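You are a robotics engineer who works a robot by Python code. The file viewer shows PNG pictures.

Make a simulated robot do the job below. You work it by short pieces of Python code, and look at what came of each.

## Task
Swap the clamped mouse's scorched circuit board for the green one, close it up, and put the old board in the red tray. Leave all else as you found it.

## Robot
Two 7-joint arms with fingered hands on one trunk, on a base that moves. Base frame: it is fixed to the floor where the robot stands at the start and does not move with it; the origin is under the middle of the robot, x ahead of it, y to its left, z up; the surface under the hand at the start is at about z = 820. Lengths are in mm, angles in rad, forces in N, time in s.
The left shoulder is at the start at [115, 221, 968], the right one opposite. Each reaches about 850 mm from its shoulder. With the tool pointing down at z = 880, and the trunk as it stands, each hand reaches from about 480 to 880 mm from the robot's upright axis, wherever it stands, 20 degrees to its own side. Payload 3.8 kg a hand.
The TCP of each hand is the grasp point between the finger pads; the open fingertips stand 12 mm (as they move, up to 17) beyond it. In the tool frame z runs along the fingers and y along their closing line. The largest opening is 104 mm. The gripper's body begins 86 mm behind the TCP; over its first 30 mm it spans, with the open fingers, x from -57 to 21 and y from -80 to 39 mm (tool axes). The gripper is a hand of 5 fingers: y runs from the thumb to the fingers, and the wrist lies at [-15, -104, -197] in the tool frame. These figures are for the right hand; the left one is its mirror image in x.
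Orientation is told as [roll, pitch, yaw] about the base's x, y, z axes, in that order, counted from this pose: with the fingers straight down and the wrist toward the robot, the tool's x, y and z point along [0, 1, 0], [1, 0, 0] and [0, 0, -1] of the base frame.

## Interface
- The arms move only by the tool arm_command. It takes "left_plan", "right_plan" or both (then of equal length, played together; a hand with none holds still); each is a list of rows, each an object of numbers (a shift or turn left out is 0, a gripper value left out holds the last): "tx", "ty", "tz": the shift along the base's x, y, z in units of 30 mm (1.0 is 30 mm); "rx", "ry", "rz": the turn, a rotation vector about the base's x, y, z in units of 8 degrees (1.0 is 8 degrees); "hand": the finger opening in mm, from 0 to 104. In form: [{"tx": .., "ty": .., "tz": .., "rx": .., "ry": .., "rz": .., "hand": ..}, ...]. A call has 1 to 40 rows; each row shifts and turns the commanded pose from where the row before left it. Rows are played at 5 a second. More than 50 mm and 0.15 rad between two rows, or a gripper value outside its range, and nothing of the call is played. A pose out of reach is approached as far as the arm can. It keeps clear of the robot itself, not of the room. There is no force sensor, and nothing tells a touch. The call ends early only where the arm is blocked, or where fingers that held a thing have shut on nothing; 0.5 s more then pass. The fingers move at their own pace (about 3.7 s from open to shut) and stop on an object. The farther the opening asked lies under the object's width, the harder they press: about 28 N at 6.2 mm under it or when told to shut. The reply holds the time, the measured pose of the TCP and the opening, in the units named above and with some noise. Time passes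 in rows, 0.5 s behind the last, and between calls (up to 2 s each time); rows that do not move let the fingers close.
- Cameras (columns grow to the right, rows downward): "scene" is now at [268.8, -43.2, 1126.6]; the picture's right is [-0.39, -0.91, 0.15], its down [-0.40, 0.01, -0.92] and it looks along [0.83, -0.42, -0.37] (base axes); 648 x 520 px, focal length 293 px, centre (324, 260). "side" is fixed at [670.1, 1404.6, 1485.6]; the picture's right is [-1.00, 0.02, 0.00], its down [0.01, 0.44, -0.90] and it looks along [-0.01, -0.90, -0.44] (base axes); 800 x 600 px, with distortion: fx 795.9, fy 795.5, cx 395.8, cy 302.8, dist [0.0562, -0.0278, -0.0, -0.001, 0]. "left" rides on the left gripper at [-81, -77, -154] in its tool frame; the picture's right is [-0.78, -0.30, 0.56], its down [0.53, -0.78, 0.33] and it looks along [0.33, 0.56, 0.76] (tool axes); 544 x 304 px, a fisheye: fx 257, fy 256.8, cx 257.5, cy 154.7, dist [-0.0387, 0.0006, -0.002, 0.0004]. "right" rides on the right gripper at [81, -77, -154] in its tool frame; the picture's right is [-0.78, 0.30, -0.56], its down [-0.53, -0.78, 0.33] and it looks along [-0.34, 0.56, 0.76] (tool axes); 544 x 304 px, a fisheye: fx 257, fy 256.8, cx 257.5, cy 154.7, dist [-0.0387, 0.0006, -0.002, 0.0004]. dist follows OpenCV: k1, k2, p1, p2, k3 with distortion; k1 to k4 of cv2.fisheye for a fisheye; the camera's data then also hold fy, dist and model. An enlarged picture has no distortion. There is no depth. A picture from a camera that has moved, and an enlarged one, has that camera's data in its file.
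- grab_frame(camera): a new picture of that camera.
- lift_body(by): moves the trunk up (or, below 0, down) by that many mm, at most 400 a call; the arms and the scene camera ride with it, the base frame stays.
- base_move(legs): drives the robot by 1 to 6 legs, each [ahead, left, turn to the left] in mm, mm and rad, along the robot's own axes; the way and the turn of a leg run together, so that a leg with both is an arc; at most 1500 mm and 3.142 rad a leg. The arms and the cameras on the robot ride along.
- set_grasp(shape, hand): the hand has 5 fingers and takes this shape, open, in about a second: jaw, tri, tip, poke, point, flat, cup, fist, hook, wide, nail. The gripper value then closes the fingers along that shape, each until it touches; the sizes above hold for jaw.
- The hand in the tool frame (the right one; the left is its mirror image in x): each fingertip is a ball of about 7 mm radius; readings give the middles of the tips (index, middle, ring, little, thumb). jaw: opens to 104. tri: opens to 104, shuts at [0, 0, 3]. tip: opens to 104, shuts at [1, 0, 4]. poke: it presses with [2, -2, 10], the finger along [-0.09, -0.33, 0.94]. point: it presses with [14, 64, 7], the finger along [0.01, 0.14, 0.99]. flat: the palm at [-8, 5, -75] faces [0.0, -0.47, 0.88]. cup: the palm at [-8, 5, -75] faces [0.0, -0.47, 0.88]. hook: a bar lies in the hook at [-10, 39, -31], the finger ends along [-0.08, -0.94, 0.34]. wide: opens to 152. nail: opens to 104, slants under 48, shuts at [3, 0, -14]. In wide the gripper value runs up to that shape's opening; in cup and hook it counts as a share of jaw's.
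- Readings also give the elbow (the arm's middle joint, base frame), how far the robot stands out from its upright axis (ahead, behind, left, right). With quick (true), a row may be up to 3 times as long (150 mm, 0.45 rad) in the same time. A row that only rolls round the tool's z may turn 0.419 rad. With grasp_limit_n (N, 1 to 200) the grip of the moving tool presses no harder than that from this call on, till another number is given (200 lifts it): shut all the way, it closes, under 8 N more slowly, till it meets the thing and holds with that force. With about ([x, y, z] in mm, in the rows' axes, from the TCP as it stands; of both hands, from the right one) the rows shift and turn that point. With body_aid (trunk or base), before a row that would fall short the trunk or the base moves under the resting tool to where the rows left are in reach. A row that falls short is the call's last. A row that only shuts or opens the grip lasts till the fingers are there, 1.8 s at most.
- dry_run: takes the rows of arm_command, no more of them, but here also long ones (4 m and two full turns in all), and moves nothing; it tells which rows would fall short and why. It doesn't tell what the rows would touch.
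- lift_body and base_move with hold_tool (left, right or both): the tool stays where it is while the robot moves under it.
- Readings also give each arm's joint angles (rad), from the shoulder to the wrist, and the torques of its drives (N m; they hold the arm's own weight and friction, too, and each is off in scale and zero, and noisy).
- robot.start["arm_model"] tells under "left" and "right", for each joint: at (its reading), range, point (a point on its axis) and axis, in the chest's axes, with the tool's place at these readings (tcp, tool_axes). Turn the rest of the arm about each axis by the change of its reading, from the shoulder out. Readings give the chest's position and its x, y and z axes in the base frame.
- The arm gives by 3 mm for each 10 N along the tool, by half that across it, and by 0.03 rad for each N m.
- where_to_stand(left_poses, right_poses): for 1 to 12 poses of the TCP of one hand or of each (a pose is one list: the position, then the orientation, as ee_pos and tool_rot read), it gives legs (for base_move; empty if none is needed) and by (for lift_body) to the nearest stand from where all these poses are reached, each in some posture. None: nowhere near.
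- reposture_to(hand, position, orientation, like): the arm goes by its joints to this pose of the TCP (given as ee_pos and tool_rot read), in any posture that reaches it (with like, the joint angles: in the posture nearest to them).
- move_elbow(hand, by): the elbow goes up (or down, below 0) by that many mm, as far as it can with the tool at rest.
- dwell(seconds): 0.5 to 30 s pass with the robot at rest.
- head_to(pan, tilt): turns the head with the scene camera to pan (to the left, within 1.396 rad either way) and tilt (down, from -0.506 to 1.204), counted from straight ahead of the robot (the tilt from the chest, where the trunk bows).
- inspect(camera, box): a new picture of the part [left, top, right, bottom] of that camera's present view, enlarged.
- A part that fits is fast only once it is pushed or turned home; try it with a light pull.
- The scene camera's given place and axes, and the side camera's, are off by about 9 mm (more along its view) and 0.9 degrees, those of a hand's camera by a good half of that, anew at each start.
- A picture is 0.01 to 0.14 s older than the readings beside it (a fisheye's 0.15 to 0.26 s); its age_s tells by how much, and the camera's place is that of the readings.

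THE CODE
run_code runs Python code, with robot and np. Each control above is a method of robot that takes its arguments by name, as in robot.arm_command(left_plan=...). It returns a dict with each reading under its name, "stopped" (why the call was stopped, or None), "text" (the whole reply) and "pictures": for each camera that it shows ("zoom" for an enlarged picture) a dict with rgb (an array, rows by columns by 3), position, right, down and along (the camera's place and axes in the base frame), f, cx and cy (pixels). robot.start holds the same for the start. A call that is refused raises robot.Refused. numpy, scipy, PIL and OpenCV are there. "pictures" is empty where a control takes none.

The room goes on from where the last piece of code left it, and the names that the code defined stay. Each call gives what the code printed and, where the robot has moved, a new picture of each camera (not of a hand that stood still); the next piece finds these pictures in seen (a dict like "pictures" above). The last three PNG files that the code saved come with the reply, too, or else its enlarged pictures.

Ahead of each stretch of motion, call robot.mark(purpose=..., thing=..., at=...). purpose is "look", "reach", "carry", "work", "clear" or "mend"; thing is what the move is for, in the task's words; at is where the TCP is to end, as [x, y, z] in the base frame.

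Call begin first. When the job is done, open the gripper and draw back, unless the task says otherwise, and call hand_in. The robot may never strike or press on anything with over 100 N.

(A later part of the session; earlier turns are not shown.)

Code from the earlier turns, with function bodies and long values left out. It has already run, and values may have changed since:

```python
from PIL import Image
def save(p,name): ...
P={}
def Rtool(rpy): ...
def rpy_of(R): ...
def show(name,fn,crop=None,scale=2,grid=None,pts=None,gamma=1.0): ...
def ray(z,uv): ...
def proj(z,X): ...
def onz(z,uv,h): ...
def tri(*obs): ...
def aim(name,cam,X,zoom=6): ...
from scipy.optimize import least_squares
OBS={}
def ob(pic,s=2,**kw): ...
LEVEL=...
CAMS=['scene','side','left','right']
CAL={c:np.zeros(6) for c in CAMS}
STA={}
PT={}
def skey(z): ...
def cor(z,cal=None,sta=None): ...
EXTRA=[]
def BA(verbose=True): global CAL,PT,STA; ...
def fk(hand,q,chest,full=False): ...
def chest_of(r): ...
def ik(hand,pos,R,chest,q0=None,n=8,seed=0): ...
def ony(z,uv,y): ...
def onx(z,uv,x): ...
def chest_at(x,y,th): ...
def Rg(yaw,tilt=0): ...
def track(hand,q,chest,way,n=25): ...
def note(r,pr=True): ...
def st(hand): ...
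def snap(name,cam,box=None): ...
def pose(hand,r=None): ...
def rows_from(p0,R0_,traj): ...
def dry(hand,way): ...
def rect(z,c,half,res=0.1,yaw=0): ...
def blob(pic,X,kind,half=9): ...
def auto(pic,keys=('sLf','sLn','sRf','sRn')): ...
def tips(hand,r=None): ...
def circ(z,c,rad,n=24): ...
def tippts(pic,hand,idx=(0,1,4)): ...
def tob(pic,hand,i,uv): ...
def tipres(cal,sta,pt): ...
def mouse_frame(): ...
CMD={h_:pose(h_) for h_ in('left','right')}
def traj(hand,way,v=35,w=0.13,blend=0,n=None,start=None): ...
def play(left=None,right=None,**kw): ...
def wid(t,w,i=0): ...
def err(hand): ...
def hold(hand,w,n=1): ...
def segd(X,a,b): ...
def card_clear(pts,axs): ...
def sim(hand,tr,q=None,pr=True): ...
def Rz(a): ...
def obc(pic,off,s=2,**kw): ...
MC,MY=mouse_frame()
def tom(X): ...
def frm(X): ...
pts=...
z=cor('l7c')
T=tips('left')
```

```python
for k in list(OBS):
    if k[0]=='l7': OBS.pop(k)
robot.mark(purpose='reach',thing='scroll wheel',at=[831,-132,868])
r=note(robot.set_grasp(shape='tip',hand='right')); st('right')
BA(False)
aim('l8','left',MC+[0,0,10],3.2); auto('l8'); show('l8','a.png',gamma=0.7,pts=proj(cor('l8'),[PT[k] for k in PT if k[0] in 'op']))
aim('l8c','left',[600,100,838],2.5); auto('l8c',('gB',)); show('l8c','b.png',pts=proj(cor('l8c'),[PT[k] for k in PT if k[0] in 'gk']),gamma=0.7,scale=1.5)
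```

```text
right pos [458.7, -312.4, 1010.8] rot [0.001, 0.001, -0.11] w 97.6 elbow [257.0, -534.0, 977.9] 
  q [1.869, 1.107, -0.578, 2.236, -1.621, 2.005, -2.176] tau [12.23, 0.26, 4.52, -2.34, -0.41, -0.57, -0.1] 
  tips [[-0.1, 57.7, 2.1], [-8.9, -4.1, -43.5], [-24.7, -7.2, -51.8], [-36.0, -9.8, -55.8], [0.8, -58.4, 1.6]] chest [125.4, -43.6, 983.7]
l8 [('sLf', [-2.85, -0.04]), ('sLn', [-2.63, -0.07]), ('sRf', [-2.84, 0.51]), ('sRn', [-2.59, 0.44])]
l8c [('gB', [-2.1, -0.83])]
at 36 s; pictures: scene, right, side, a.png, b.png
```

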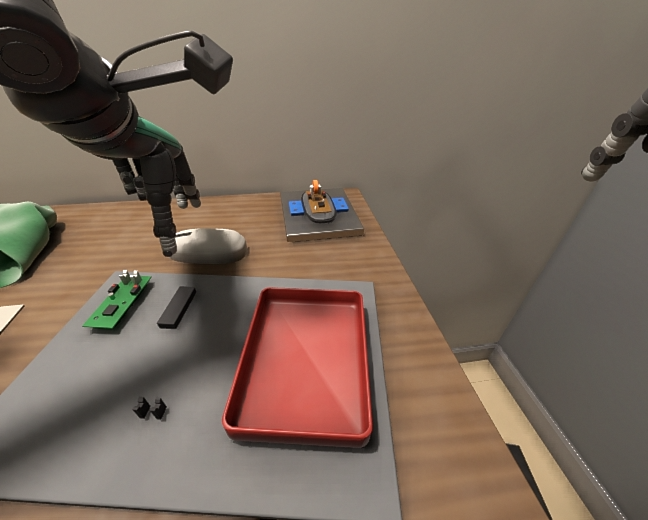

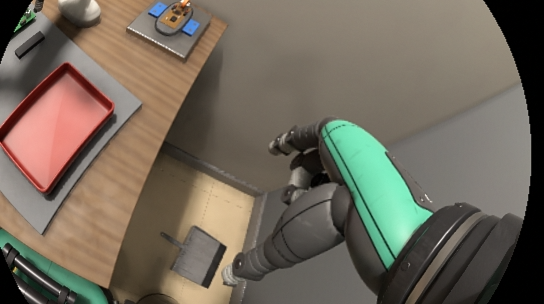

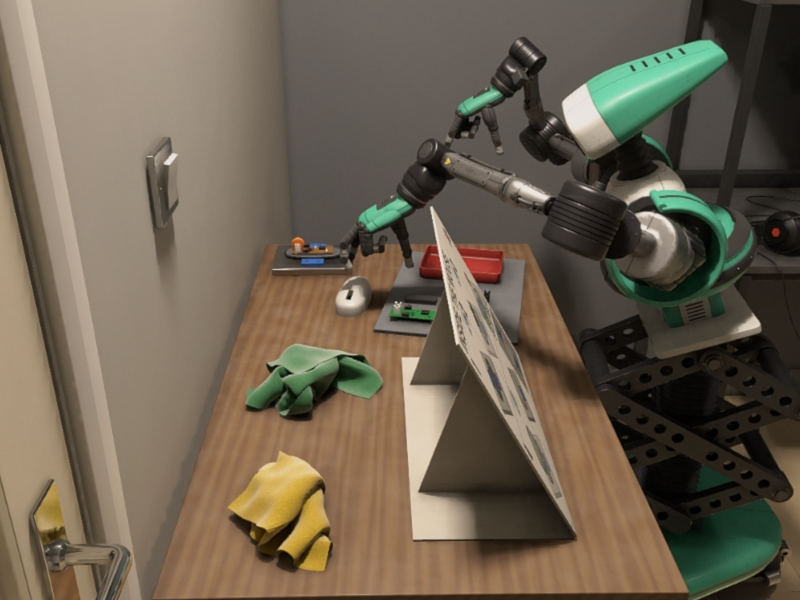

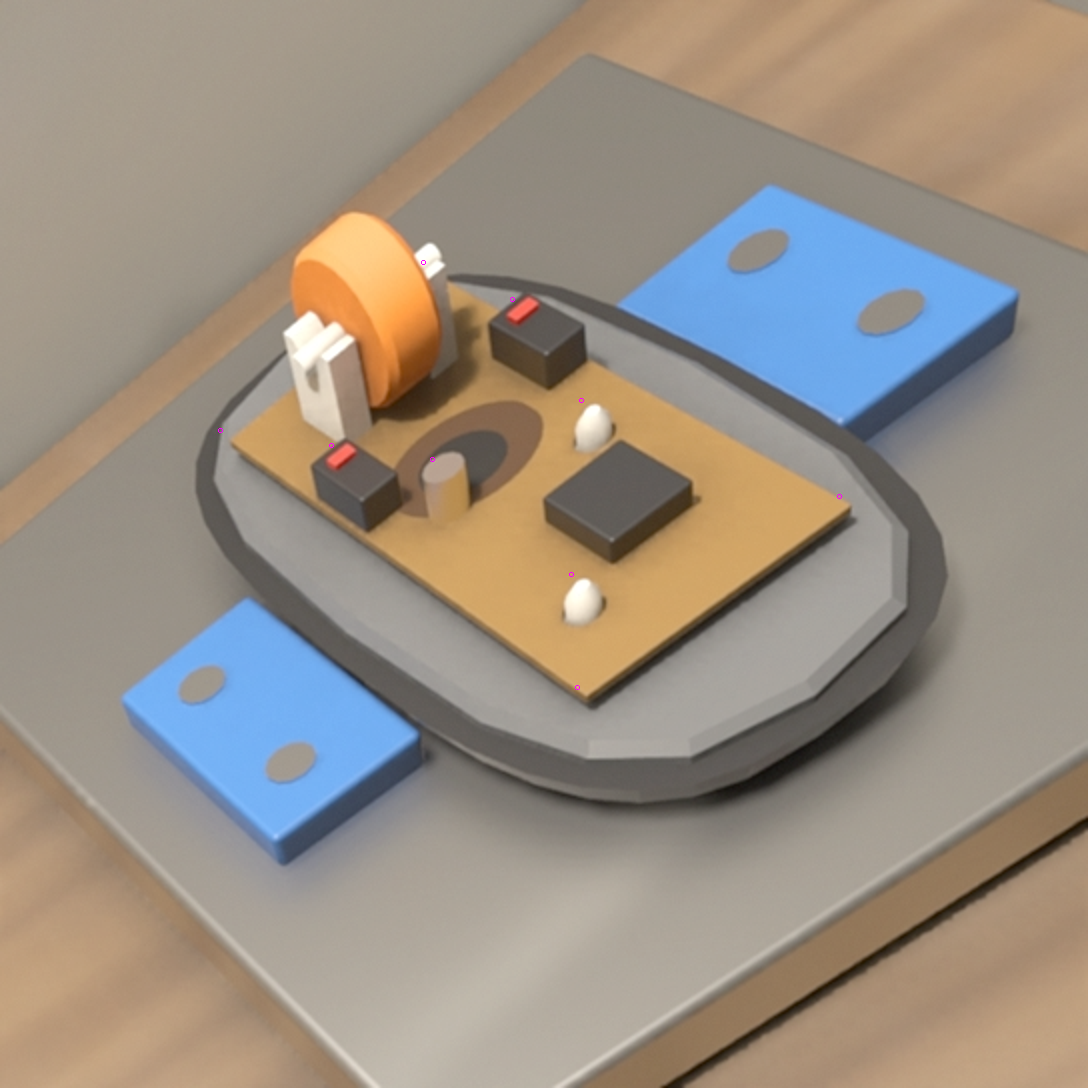

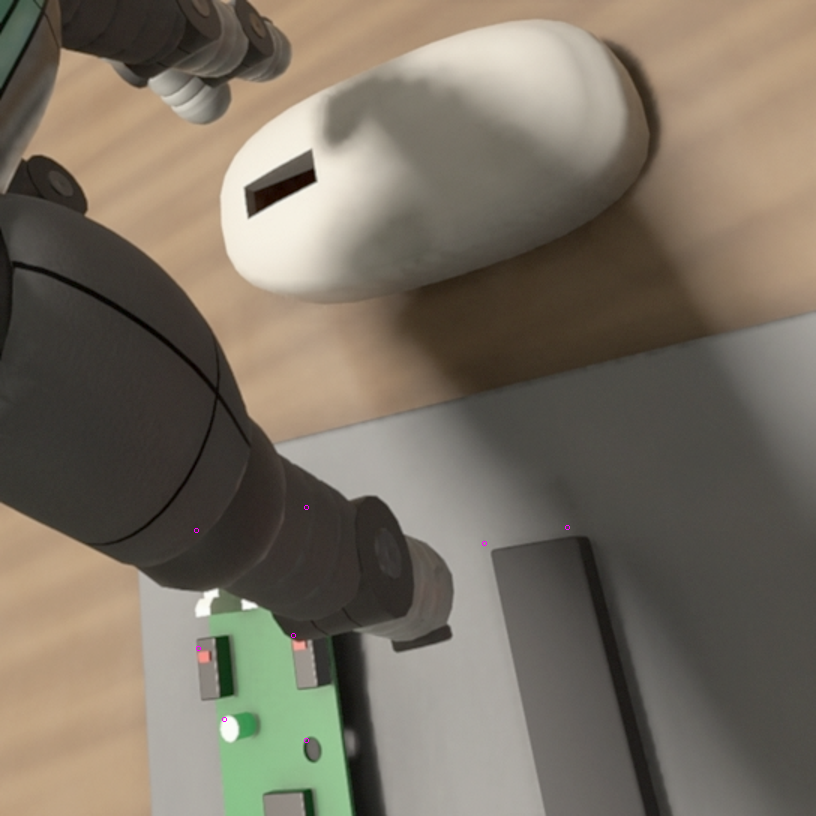

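```python
ob('l8',oRL=(588,697),oRR=(852,507),oFL=(230,442),oredL=(341,454),oredR=(522,309),ocap=(444,470),pA=(584,583),pB=(595,408),plC=(810,681),plL=(690,741),plR=(891,595),bLfo=(121,699),bLno=(279,843),bRfo=(771,183),bRno=(1019,291))
ob('s7',plC=(785,936),plL=(646,934),plR=(912,908),bLfo=(161,637),bLno=(200,845),bRfo=(1134,567),bRno=(1230,763)); ob('r7',plC=(431,618),plL=(344,535),plR=(533,653))
ob('l8c',s=1.5,gredL=(204,657),gcap=(230,728),kFL=(491,550),kFR=(579,535))
import inspect as _i
SIG={'scene':np.array([.9,.9,.9,2,2,2]),'left':np.array([.9,.9,.9,2.5,2.5,2.5]),'right':np.array([.9,.9,.9,2.5,2.5,2.5])}
def BA(verbose=True):
    global CAL,STA,PT
    names=sorted({k for _,k in OBS}); pics=sorted({p for p,_ in OBS}); sts=sorted({skey(P[p]) for p in pics if P[p]['cam']!='side'})
    for n in names:
        if n not in PT:
            o=[(cor(p),v) for (p,k),v in OBS.items() if k==n]
            PT[n]=tri(*o)[0] if len({skey(a) for a,_ in o})>1 else onz(o[0][0],o[0][1],840)
    x0=np.r_[np.concatenate([CAL[c] for c in CAMS]),np.concatenate([STA.get(s,np.zeros(6)) for s in sts]),np.concatenate([PT[n] for n in names])]
    byp={p:[k for (q,k) in OBS if q==p] for p in pics}
    def un(x):
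        cal={c:x[6*i:6*i+6] for i,c in enumerate(CAMS)}; o=24
        sta={s:x[o+6*i:o+6*i+6] for i,s in enumerate(sts)}; o+=6*len(sts)
        return cal,sta,{n:x[o+3*i:o+3*i+3] for i,n in enumerate(names)}
    def f(x,rep=False):
        cal,sta,pt=un(x); r=[]
        for p in pics:
            e=np.atleast_2d(proj(cor(p,cal,sta),[pt[k] for k in byp[p]]))-np.array([OBS[(p,k)] for k in byp[p]])
            if rep and np.sqrt((e**2).mean())>0.5: print(p,'rms %.2f'%np.sqrt((e**2).mean()),[(k,ee.round(1).tolist()) for k,ee in zip(byp[p],e) if np.abs(ee).max()>1.8])
            r.append(e.ravel()/0.7)
        for c in CAMS: r.append(cal[c]/(np.array([5,5,8,9,9,9.]) if c in('scene','side') else np.array([3,3,5,5,5,5.])))
        for s in sts: r.append(sta[s]/SIG[s[0]])
        for g in LEVEL:
            zz=np.array([pt[k][2] for k in g if k in pt]); r.append((zz-zz.mean())/0.15)
        for e in EXTRA: r.append(np.atleast_1d(e(cal,sta,pt)))
        r.append((x-x0)*1e-3)
        return np.concatenate(r)
    s=least_squares(f,x0,loss='soft_l1',f_scale=2,max_nfev=8)
    CAL,STA,pt=un(s.x); PT.update(pt)
    if verbose:
        f(s.x,True)
        for i,c in enumerate(CAMS): print(c,CAL[c])
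BA(); MC,MY=mouse_frame(); print(MC,MY)
for k,v in STA.items(): print(k,v)
for k in ['oRL','oRR','oFL','oFR','oredL','oredR','ocap','pA','pB','plC','plL','plR']: print(k,PT[k],tom(PT[k]))
ax=tri((cor('d7'),np.array((157,279))/2+(100,130)),(cor('l8'),np.array((302,358))/2),(cor('s7'),np.array((538,380))/2)); print('axle L end',tom(ax[0]),ax[1])
def onm(z,uv,axis,val):
    o,d=ray(z,uv); o=tom(o); d=Rz(-MY)@d; return o+d*(val-o[axis])/d[axis]
for uv in [(51,245),(273,245),(162,131)]: print(onm(cor('d7'),np.array(uv)/2+(100,130),1,0))
for uv in [(112,383),(213,383),(108,252),(207,252),(125,252),(192,252)]: print('fork',onm(cor('d7'),np.array(uv)/2+(100,130),1,8.5))
print('board underside',onm(cor('d7'),np.array((400,419))/2+(100,130),1,17))
for uv in [(565,519),(603,518),(695,511),(731,509)]: print('fork',onm(cor('s7'),np.array(uv)/2,2,7.1))
for uv in [(608,420),(694,410)]: print('wheel',onm(cor('s7'),np.array(uv)/2,0,20.5))
```

```text
l3_mouse rms 0.54 []
l8 rms 1.56 [('plC', [4.5, 1.9]), ('plL', [5.2, 2.4]), ('plR', [5.0, 1.0])]
l8c rms 1.03 [('kFR', [-2.7, 0.3])]
r7 rms 1.06 [('plC', [-0.5, -5.2])]
scene [-2.81 -6.38  6.32  4.67 -4.74  5.52]
side [-0.17 -3.73 12.54 -2.12 10.69 -3.85]
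left [-4.51 -3.05 -5.44  2.21 -4.78 -9.96]
right [ -1.03  -3.96 -10.23   0.26   0.32  -5.37]
[ 799.4  -133.21  843.88] 0.025450603548400175
('left', 0) [ 0.36 -0.12 -0.02  1.61  1.01  0.46]
('left', 4) [-0.13  0.18  0.15 -0.47 -1.37 -0.4 ]
('left', 5) [ 0.25  0.19  0.02 -0.22  0.4   0.08]
('left', 6) [ 0.02  0.19 -0.13 -0.38 -0.44 -0.53]
('left', 8) [ 0.09  0.14 -0.08 -0.07 -0.09  0.06]
('left', 12) [-1.07 -1.07  0.26  0.37 -0.26 -0.1 ]
('right', 0) [ 0.31  0.72 -0.11 -1.73  1.41  0.23]
('right', 4) [-0.22 -0.08 -0.09  0.75 -1.29 -0.42]
('right', 11) [-0.04  0.    0.04 -0.4  -0.06 -0.23]
('scene', 0) [ 0.03 -0.01 -0.11  0.06  0.67  0.11]
('scene', 4) [ 0.07 -0.06  0.43  0.06 -0.61  0.1 ]
('scene', 6) [-0.1  -0.03 -0.18  0.07 -0.19  0.32]
('scene', 8) [ 0.01  0.02  0.   -0.04  0.02  0.01]
('scene', 11) [-0.06  0.   -0.11 -0.03 -0.01 -0.4 ]
oRL [ 758.81 -117.42  850.87] [-40.17  16.82   6.99]
oRR [ 759.75 -150.99  850.91] [-40.08 -16.76   7.03]
oFL [ 842.67 -115.13  850.97] [43.72 16.98  7.09]
oFR [ 843.61 -149.01  850.96] [ 43.8  -16.91   7.08]
oredL [ 815.89 -119.07  858.43] [16.85 13.72 14.55]
oredR [ 816.5  -146.32  858.59] [ 16.77 -13.53  14.7 ]
ocap [ 801.03 -125.05  858.32] [ 1.84  8.12 14.43]
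pA [ 771.08 -125.04  855.65] [-28.1    8.89  11.77]
pB [ 795.39 -142.28  855.65] [-4.24 -8.97 11.77]
plC [ 741.76 -134.51  848.49] [-57.65   0.17   4.61]
plL [ 743.83 -121.6   848.84] [-55.25  13.03   4.96]
plR [ 745.85 -146.93  848.51] [-53.88 -12.35   4.62]
axle L end [30.85 10.22 20.71] [0.35 0.71 0.43]
[43.25  0.   20.47]
[18.31  0.   20.18]
[30.15  0.   34.13]
fork [36.49  8.5   7.09]
fork [25.16  8.5   6.95]
fork [36.18  8.5  23.  ]
fork [25.12  8.5  22.87]
fork [34.28  8.5  22.98]
fork [26.79  8.5  22.89]
board underside [ 3.79 17.    5.86]
fork [26.03  8.71  7.1 ]
fork [25.64  4.76  7.1 ]
fork [25.76 -4.99  7.1 ]
fork [25.63 -8.79  7.1 ]
wheel [20.5   4.88 20.46]
wheel [20.5  -4.02 20.91]
at 36 s; pictures: none, as the robot has not moved
```

```python
for k in ['plC','plL','plR']:
    a=tri((cor('s7'),OBS[('s7',k)]),(cor('l8'),OBS[('l8',k)])); print(k,tom(a[0]),a[1]); OBS.pop(('r7',k))
BA(); MC,MY=mouse_frame(); print(MC,MY)
WC=frm([30.75,0.2,20.6]); print(WC)
RW=Rz(MY)@Rg(0,0.10)
CMD['right']=pose('right')
dry('right',[(WC+[-8,0,34],RW),(WC+[0,0,4],RW)])
t=traj('right',[(WC+[-30,-8,55],RW),(WC+[-4,0,32],RW)],v=[42,20],blend=0.7); sim('right',t)
wid(t,36,0); t.append([t[-1][0],t[-1][1],None])
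robot.mark(purpose='reach',thing='scroll wheel',at=(WC+[0,0,4]).tolist())
r=play(right=t); print([tom(x) for x in tips('right')])
aim('s9','scene',WC+[-12,0,5],8); auto('s9'); aim('d9','side',WC+[0,0,15],9)
aim('r9','right',WC+[-10,0,5],3.5); auto('r9')
show('s9','a.png',gamma=0.6,pts=tippts('s9','right',(0,4)),scale=1.5); show('d9','b.png',gamma=0.7,crop=(150,50,650,450),pts=tippts('d9','right',(0,4))); show('r9','c.png',gamma=0.7,pts=tippts('r9','right',(0,4)))
```

```text
plC [-56.01   0.07   3.98] [0.05 0.05]
plL [-52.72  12.62   3.47] [0.07 0.07]
plR [-51.89 -12.76   3.36] [0. 0.]
l8c rms 0.60 []
scene [-2.65 -6.3   6.22  4.91 -4.74  5.32]
side [-0.01 -3.86 12.77 -2.12 10.58 -3.62]
left [ -4.3   -2.73  -5.66   2.78  -4.74 -10.19]
right [-1.   -4.04 -9.76  0.7   0.39 -4.73]
[ 799.34 -133.32  844.02] 0.025350173550619463
[ 830.08 -132.34  864.62]
every row is in reach
right fingertips at the last pose, as now bent (base frame): [[888.0, -131.0, 872.0], [822.0, -142.0, 915.0], [818.0, -158.0, 922.0], [817.0, -170.0, 929.0], [770.0, -134.0, 860.0]]
right 14 rows; err 0.0 card clearance min 374 end 374 elbow [ 429. -303.  981.] q [ 1.94  0.1  -1.1   0.87 -2.29  1.28 -2.58]
["right joints allow a turn about the tool's z of: [0.698, -0.349]"]
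right pos [825.3, -131.7, 897.4] rot [-0.002, -0.099, 0.022] w 35.1 elbow [425.7, -303.7, 994.9] 
  q [2.002, 0.122, -1.234, 0.86, -2.171, 1.237, -2.545] tau [25.87, 0.32, 5.21, 1.01, -0.29, -0.82, -0.13] 
  tips [[0.0, 24.7, 3.8], [-8.9, -3.8, -47.4], [-24.5, -6.5, -54.8], [-36.5, -8.3, -62.1], [0.0, -26.0, 2.9]] chest [124.1, -42.9, 982.9]
  err [-0.78  0.64  0.78] [-2.   1.  -3.5]
[array([50.95,  0.87, 52.04]), array([ 17.49,  -7.81, 100.19]), array([ 14.02, -23.39, 107.32]), array([ 11.47, -35.36, 114.43]), array([ 0.41,  1.04, 47.93])]
s9 [('sLf', [-0.18, -0.07]), ('sLn', [-0.19, -0.08]), ('sRf', [-0.05, -0.27]), ('sRn', [0.01, -0.07])]
r9 [('sLf', [0.87, 0.12]), ('sLn', [0.82, 0.15]), ('sRn', [0.84, 0.43])]
at 42 s; pictures: scene, right, side, a.png, b.png, c.png
```

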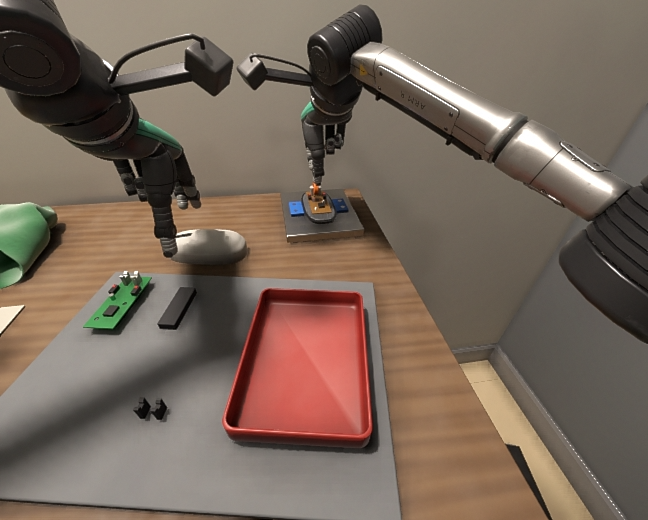

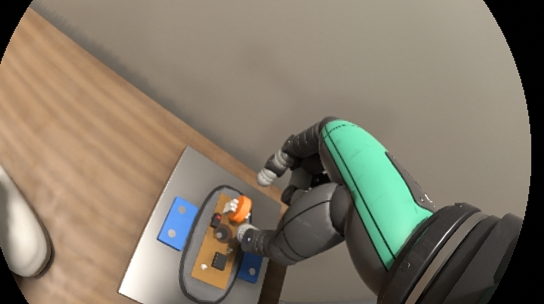

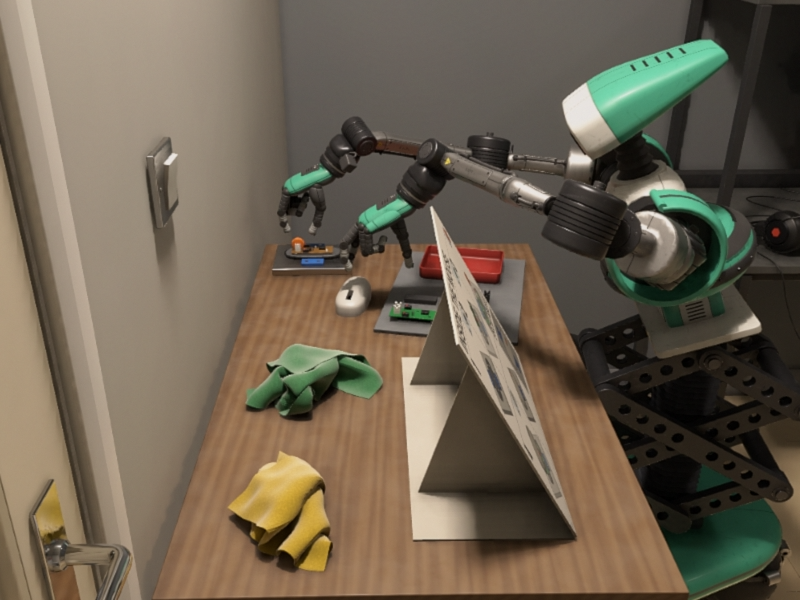

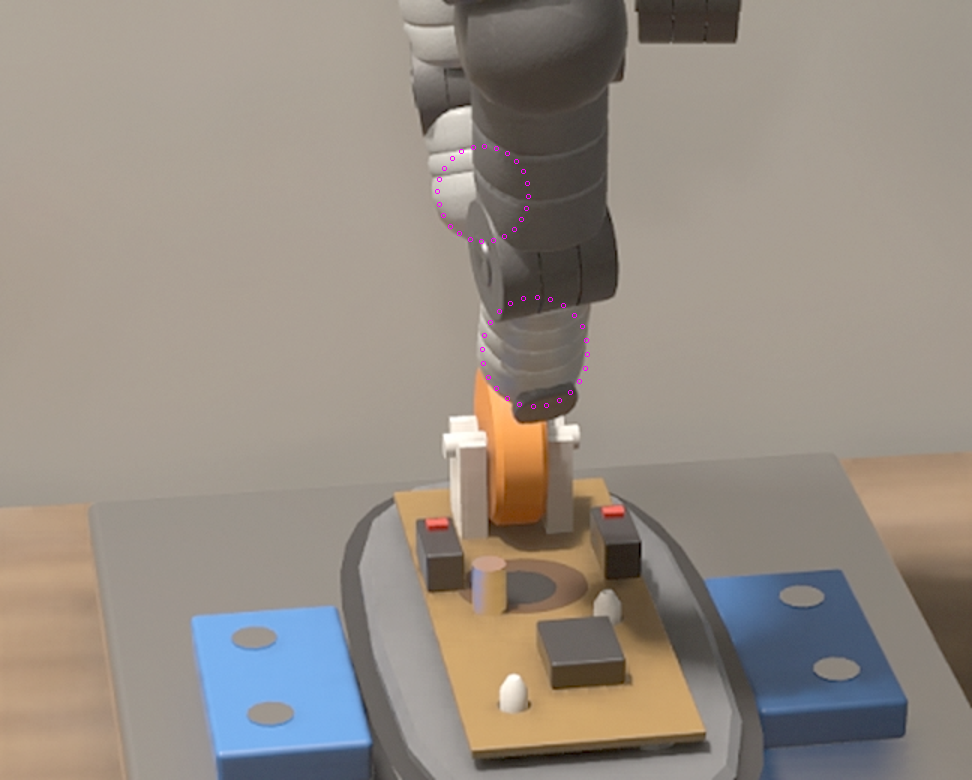

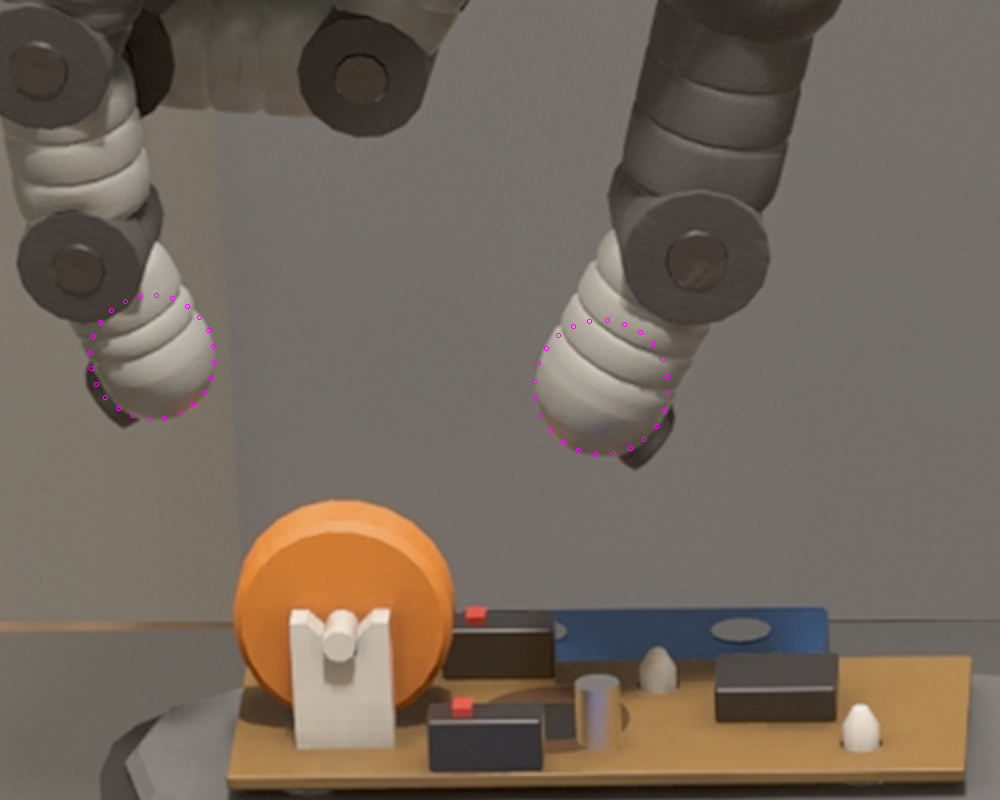

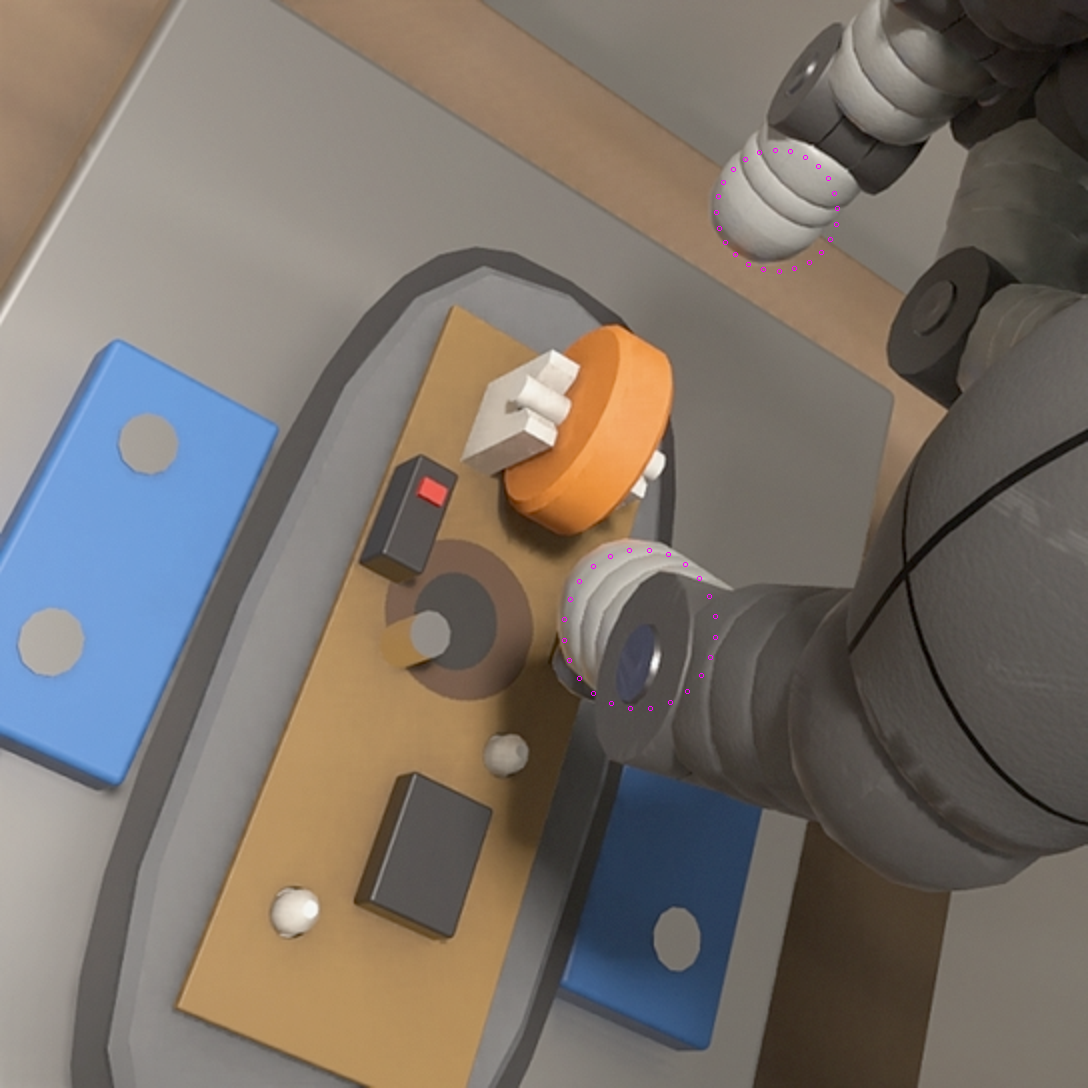

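```python
def still(t,n=1): return t+[[t[-1][0],t[-1][1],None] for _ in range(n)]
p,R=CMD['right']; d=Rz(MY)@np.array([5.1,-1.25,-29.3])
r=play(right=still(wid(traj('right',[(p+[d[0],d[1],-10],R),(p+d,R)],v=9,blend=0.5),32))); print([tom(x) for x in tips('right')[[0,4]]])
def wheelpics(n,tp=True,off=(0,0,0)):
    aim('s'+n,'scene',WC+[-12,0,0]+off,9); auto('s'+n); aim('d'+n,'side',WC+[0,0,3]+off,12)
    aim('r'+n,'right',WC+[-10,4,0]+off,4); auto('r'+n)
    f=lambda k: tippts(k+n,'right',(0,4)) if tp else None
    show('s'+n,'a.png',gamma=0.6,pts=f('s'),crop=(174,100,474,400),scale=2.5); show('d'+n,'b.png',gamma=0.7,crop=(175,150,625,450),pts=f('d')); show('r'+n,'c.png',gamma=0.7,pts=f('r'),scale=1.5)
wheelpics('10')
```

```text
["right joints allow a turn about the tool's z of: [0.698, -0.349]"]
right pos [831.5, -132.7, 865.7] rot [-0.002, -0.099, 0.022] w 34.5 elbow [428.6, -309.2, 979.6] 
  q [1.957, 0.129, -1.257, 0.864, -2.189, 1.189, -2.532] tau [25.56, 0.36, 4.96, 1.39, -0.32, -0.84, -0.02] 
  tips [[-0.1, 22.0, 3.3], [-8.9, -3.8, -47.4], [-24.5, -6.5, -54.8], [-36.1, -7.9, -60.7], [0.4, -23.8, 2.8]] chest [124.2, -43.0, 982.8]
  err [ 0.29  0.76 -1.62] [-2.   1.  -3.5]
[array([54.38, -0.37, 20.58]), array([ 8.76,  0.28, 16.55])]
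s10 [('sLf', [-0.35, -0.03]), ('sLn', [-0.34, -0.03]), ('sRf', [-0.23, 0.04]), ('sRn', [-0.16, 0.0])]
r10 [('sLf', [-0.44, 0.11])]
at 43 s; pictures: scene, right, side, a.png, b.png, c.png
```

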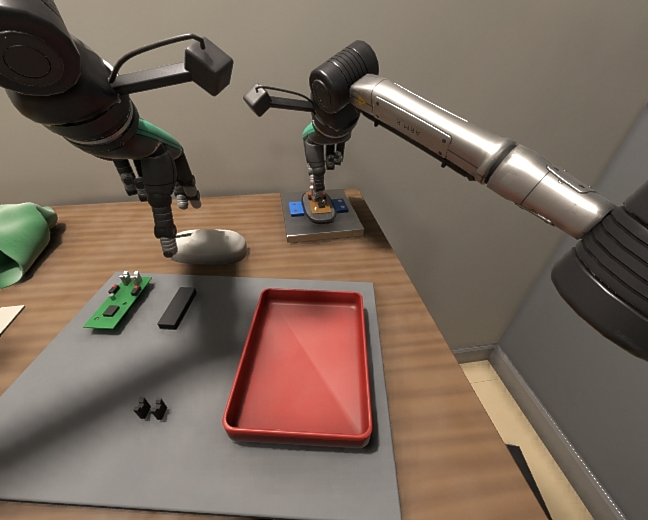

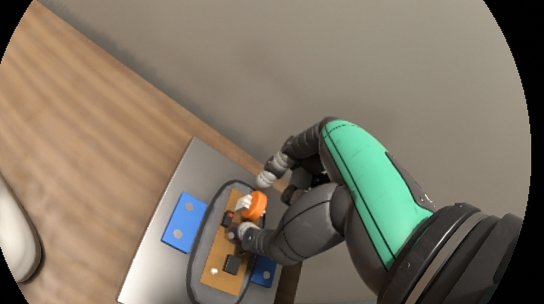

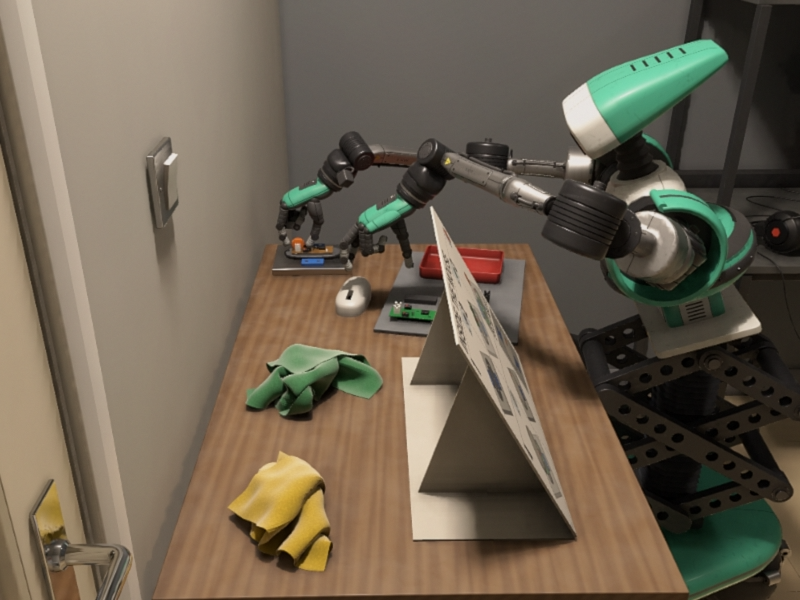

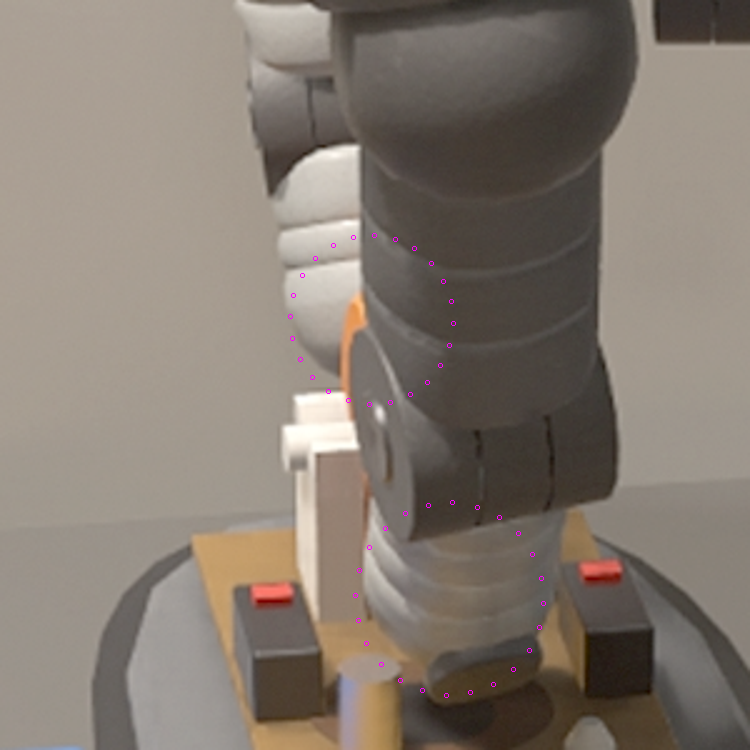

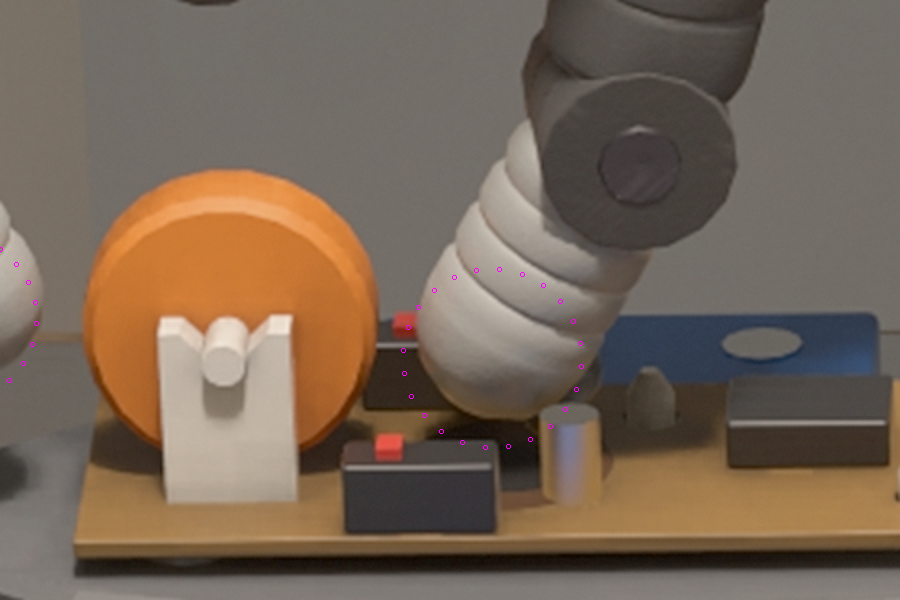

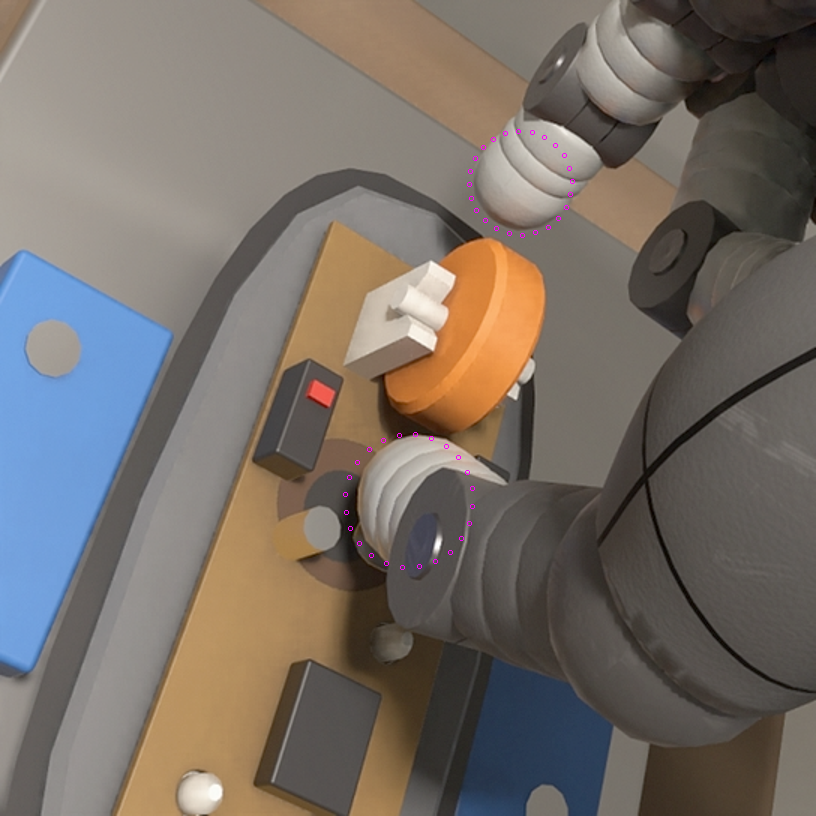

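```python
p,R=CMD['right']
r=play(right=[[p+[0.3,0,-1.0],R,None],[p+[0.3,0,-1.0],R,14],[p+[0.3,0,-1.0],R,None]],grasp_limit_n=15)
WHEEL_GRIP=dict(cmd=CMD['right'],meas=pose('right'))
wheelpics('11',False)
for a,b in zip('abc','def'): Image.open(a+'.png').save(b+'_.jpg')
p,R=CMD['right']
robot.mark(purpose='work',thing='scroll wheel',at=(p+[0,0,22]).tolist())
r=play(right=still(traj('right',[(p+[0,0,6],R),(p+[0,0,22],R)],v=[3,7])))
wheelpics('12',False,off=np.array([0,0,12.]))
```

```text
["right joints allow a turn about the tool's z of: [0.698, -0.349]"]
right pos [831.5, -134.3, 866.2] rot [-0.002, -0.099, 0.022] w 22.2 elbow [426.9, -306.7, 983.1] 
  q [1.955, 0.127, -1.257, 0.857, -2.189, 1.187, -2.534] tau [26.07, 0.23, 5.24, 1.6, -0.3, -0.85, -0.09] 
  tips [[0.7, 15.6, 3.3], [-8.7, -3.1, -53.9], [-25.2, -6.5, -61.6], [-36.2, -6.6, -67.0], [0.2, -17.9, 3.2]] chest [124.2, -43.0, 982.9]
  err [-0.01 -0.84 -0.12] [-2.   1.  -3.5]
s11 [('sLf', [-0.38, 0.01]), ('sLn', [-0.37, 0.02]), ('sRf', [-0.25, 0.07]), ('sRn', [-0.16, 0.03])]
r11 [('sLf', [1.35, -0.29])]
["right joints allow a turn about the tool's z of: [0.698, -0.349]"]
right pos [831.3, -133.8, 889.0] rot [-0.002, -0.099, 0.022] w 21.9 elbow [429.2, -303.7, 990.2] 
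  q [1.995, 0.106, -1.244, 0.817, -2.166, 1.21, -2.562] tau [26.15, -0.01, 5.6, 1.03, -0.27, -0.84, -0.12] 
  tips [[0.7, 15.6, 3.3], [-8.1, -2.8, -57.9], [-24.9, -5.5, -64.5], [-36.5, -5.0, -70.2], [0.2, -17.9, 3.2]] chest [124.2, -43.0, 982.9]
  err [-0.21 -0.34  0.68] [-2.   1.  -3.5]
s12 [('sLf', [-0.3, -0.03]), ('sRf', [-0.16, -0.01])]
r12 [('sLf', [2.5, -0.97]), ('sRf', [2.53, -1.77])]
at 47 s; pictures: scene, right, side, a.png, b.png, c.png
```

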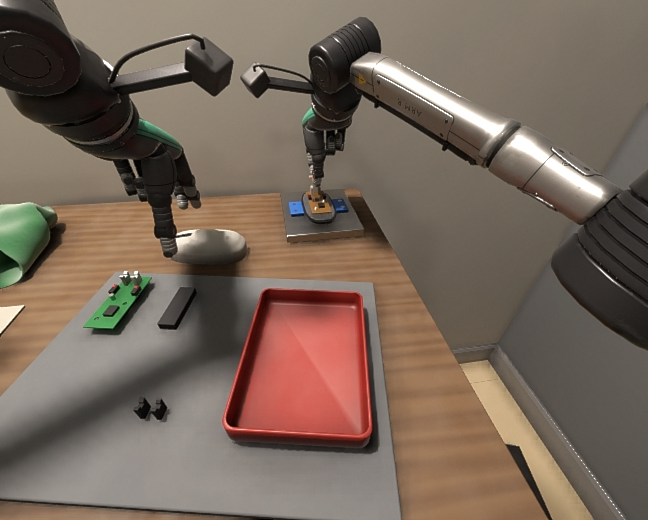

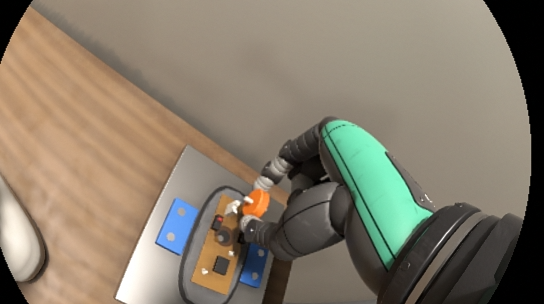

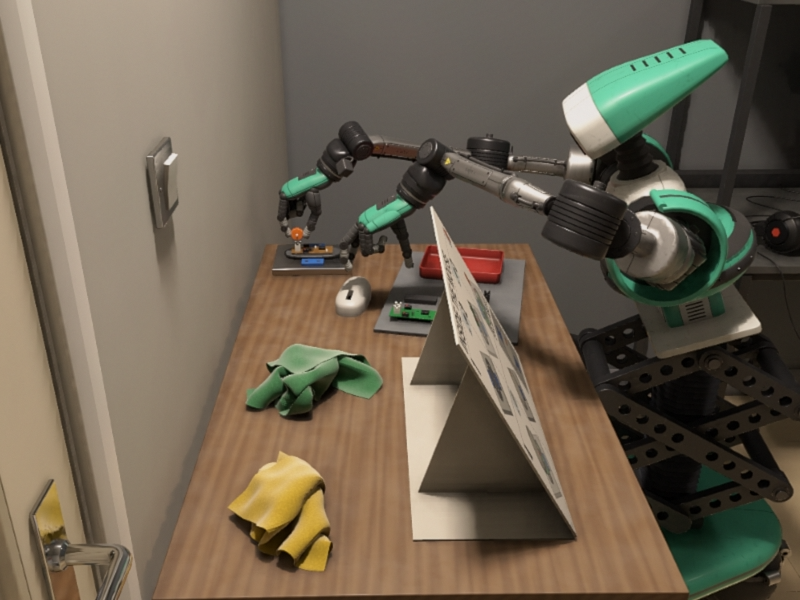

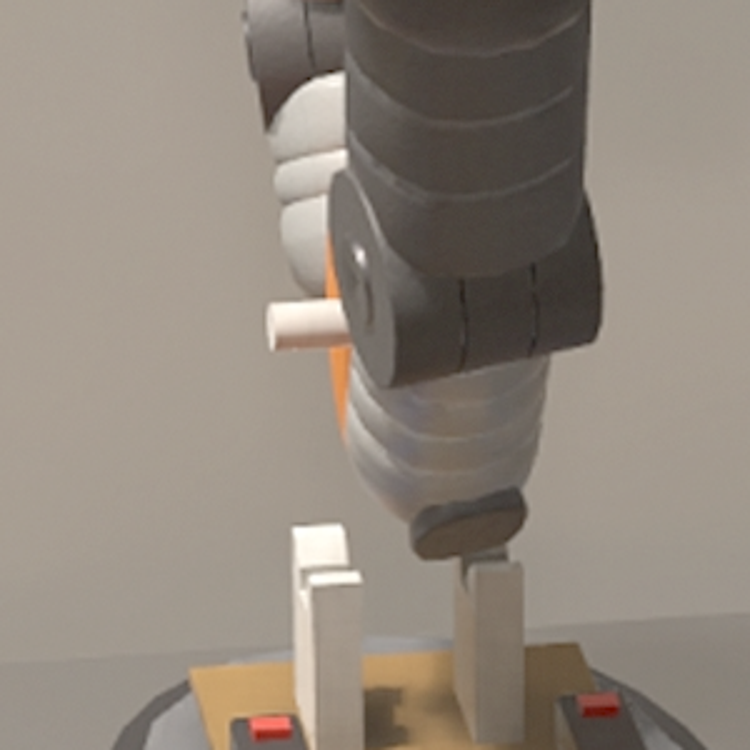

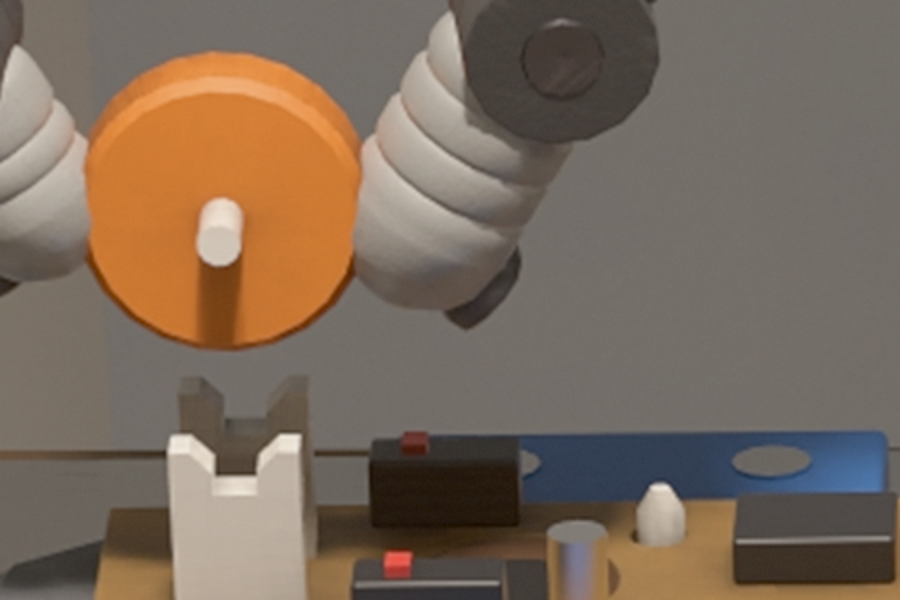

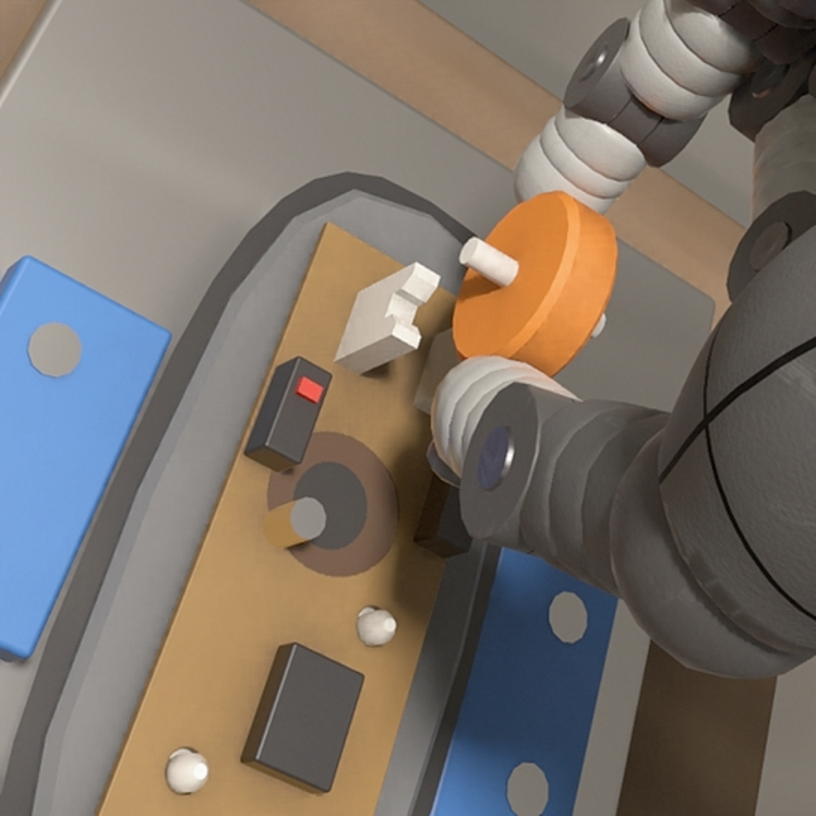

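```python
WHEEL_UP=dict(cmd=CMD['right'],meas=pose('right'))
p,R=CMD['right']
tr=traj('right',[([775,-195,898],R),([620,-228,880],Rz(0.25)@Rg(0,0.1))],v=35,blend=0.8); sim('right',tr)
RB=Rz(MY)@Rg(0); BC=frm([1.8,0.05,7.05])
tl=traj('left',[(BC+[-5,8,42],RB),(BC+[-0.5,0,30],RB),(BC+[-0.5,0,12.5],RB)],v=[38,20,9],blend=0.5); sim('left',tl)
robot.mark(purpose='reach',thing='scorched circuit board',at=(BC+[0,0,7]).tolist())
r=play(right=tr,left=still(hold('left',None,5)+wid(tl,92,3)))
print([tom(x) for x in tips('left')[[0,1,4]]])
def boardpics(n,tp=True,off=(0,0,0),lz=3):
    aim('s'+n,'scene',BC+off,8); aim('d'+n,'side',BC+off,9); aim('l'+n,'left',BC+off,lz); aim('r'+n,'right',BC+off,5)
    for k in 'slr': auto(k+n)
    f=lambda k: tippts(k+n,'left') if tp else None
    show('s'+n,'a.png',gamma=0.6,pts=f('s'),crop=(124,60,524,500),scale=2); show('d'+n,'b.png',gamma=0.6,crop=(110,190,690,400),pts=f('d'),scale=2.5); show('l'+n,'c.png',gamma=0.7,pts=f('l'),scale=1.7)
boardpics('13')
```

```text
right 9 rows; err 0.0 card clearance min 381 end 471 elbow [ 303. -508.  953.] q [ 1.8   0.95 -1.11  2.03 -1.97  1.33 -2.46]
left 11 rows; err 0.0 card clearance min 62 end 104 elbow [ 459.  108. 1050.] q [ 2.27 -0.03 -1.92  0.77  1.52 -1.17  0.98]
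["left joints allow a turn about the tool's z of: [1.047, -0.349]", "right joints allow a turn about the tool's z of: [2.094, -0.349]"]
left pos [801.5, -132.9, 862.9] rot [-0.003, 0.004, 0.026] w 94.9 elbow [461.8, 107.5, 1049.2] 
  q [2.265, -0.023, -1.916, 0.771, 1.522, -1.166, 0.983] tau [13.92, 1.94, 6.32, -2.68, -0.4, 0.15, -0.08] 
  tips [[-8.7, 50.0, 4.9], [9.4, 53.2, 4.2], [25.2, -7.2, -55.5], [36.2, -8.4, -62.1], [-0.6, -54.4, 3.5]] chest [124.4, -43.1, 982.5]
  err [ 0.86  0.33 -0.67] [-3.1  3.9  0.7]
right pos [620.9, -227.9, 880.7] rot [-0.001, -0.099, 0.25] w 21.6 elbow [302.0, -506.7, 951.3] 
  q [1.78, 0.944, -1.087, 2.026, -1.979, 1.34, -2.461] tau [17.58, 0.57, 7.04, -0.69, -0.31, -0.76, -0.06] 
  tips [[0.9, 15.7, 4.4], [-8.1, -2.8, -57.9], [-24.9, -5.5, -64.5], [-36.5, -5.0, -70.2], [1.1, -16.9, 1.8]] chest [124.4, -43.1, 982.5]
  err [0.9 0.1 0.7] [-1.2  0.7 -0.1]
[array([52.15, -8.31, 13.81]), array([55.35,  9.79, 14.44]), array([-52.24,  -0.28,  15.6 ])]
s13 [('sLf', [-0.59, -0.05]), ('sLn', [-0.53, -0.06]), ('sRf', [-0.55, 0.03]), ('sRn', [-0.51, 0.04])]
l13 [('sRf', [1.21, -2.28]), ('sRn', [1.23, -2.32])]
r13 [('sLf', [1.19, 0.23]), ('sLn', [1.23, 0.24]), ('sRf', [1.03, 0.38]), ('sRn', [1.06, 0.37])]
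at 50 s; pictures: scene, right, left, side, a.png, b.png, c.png
```

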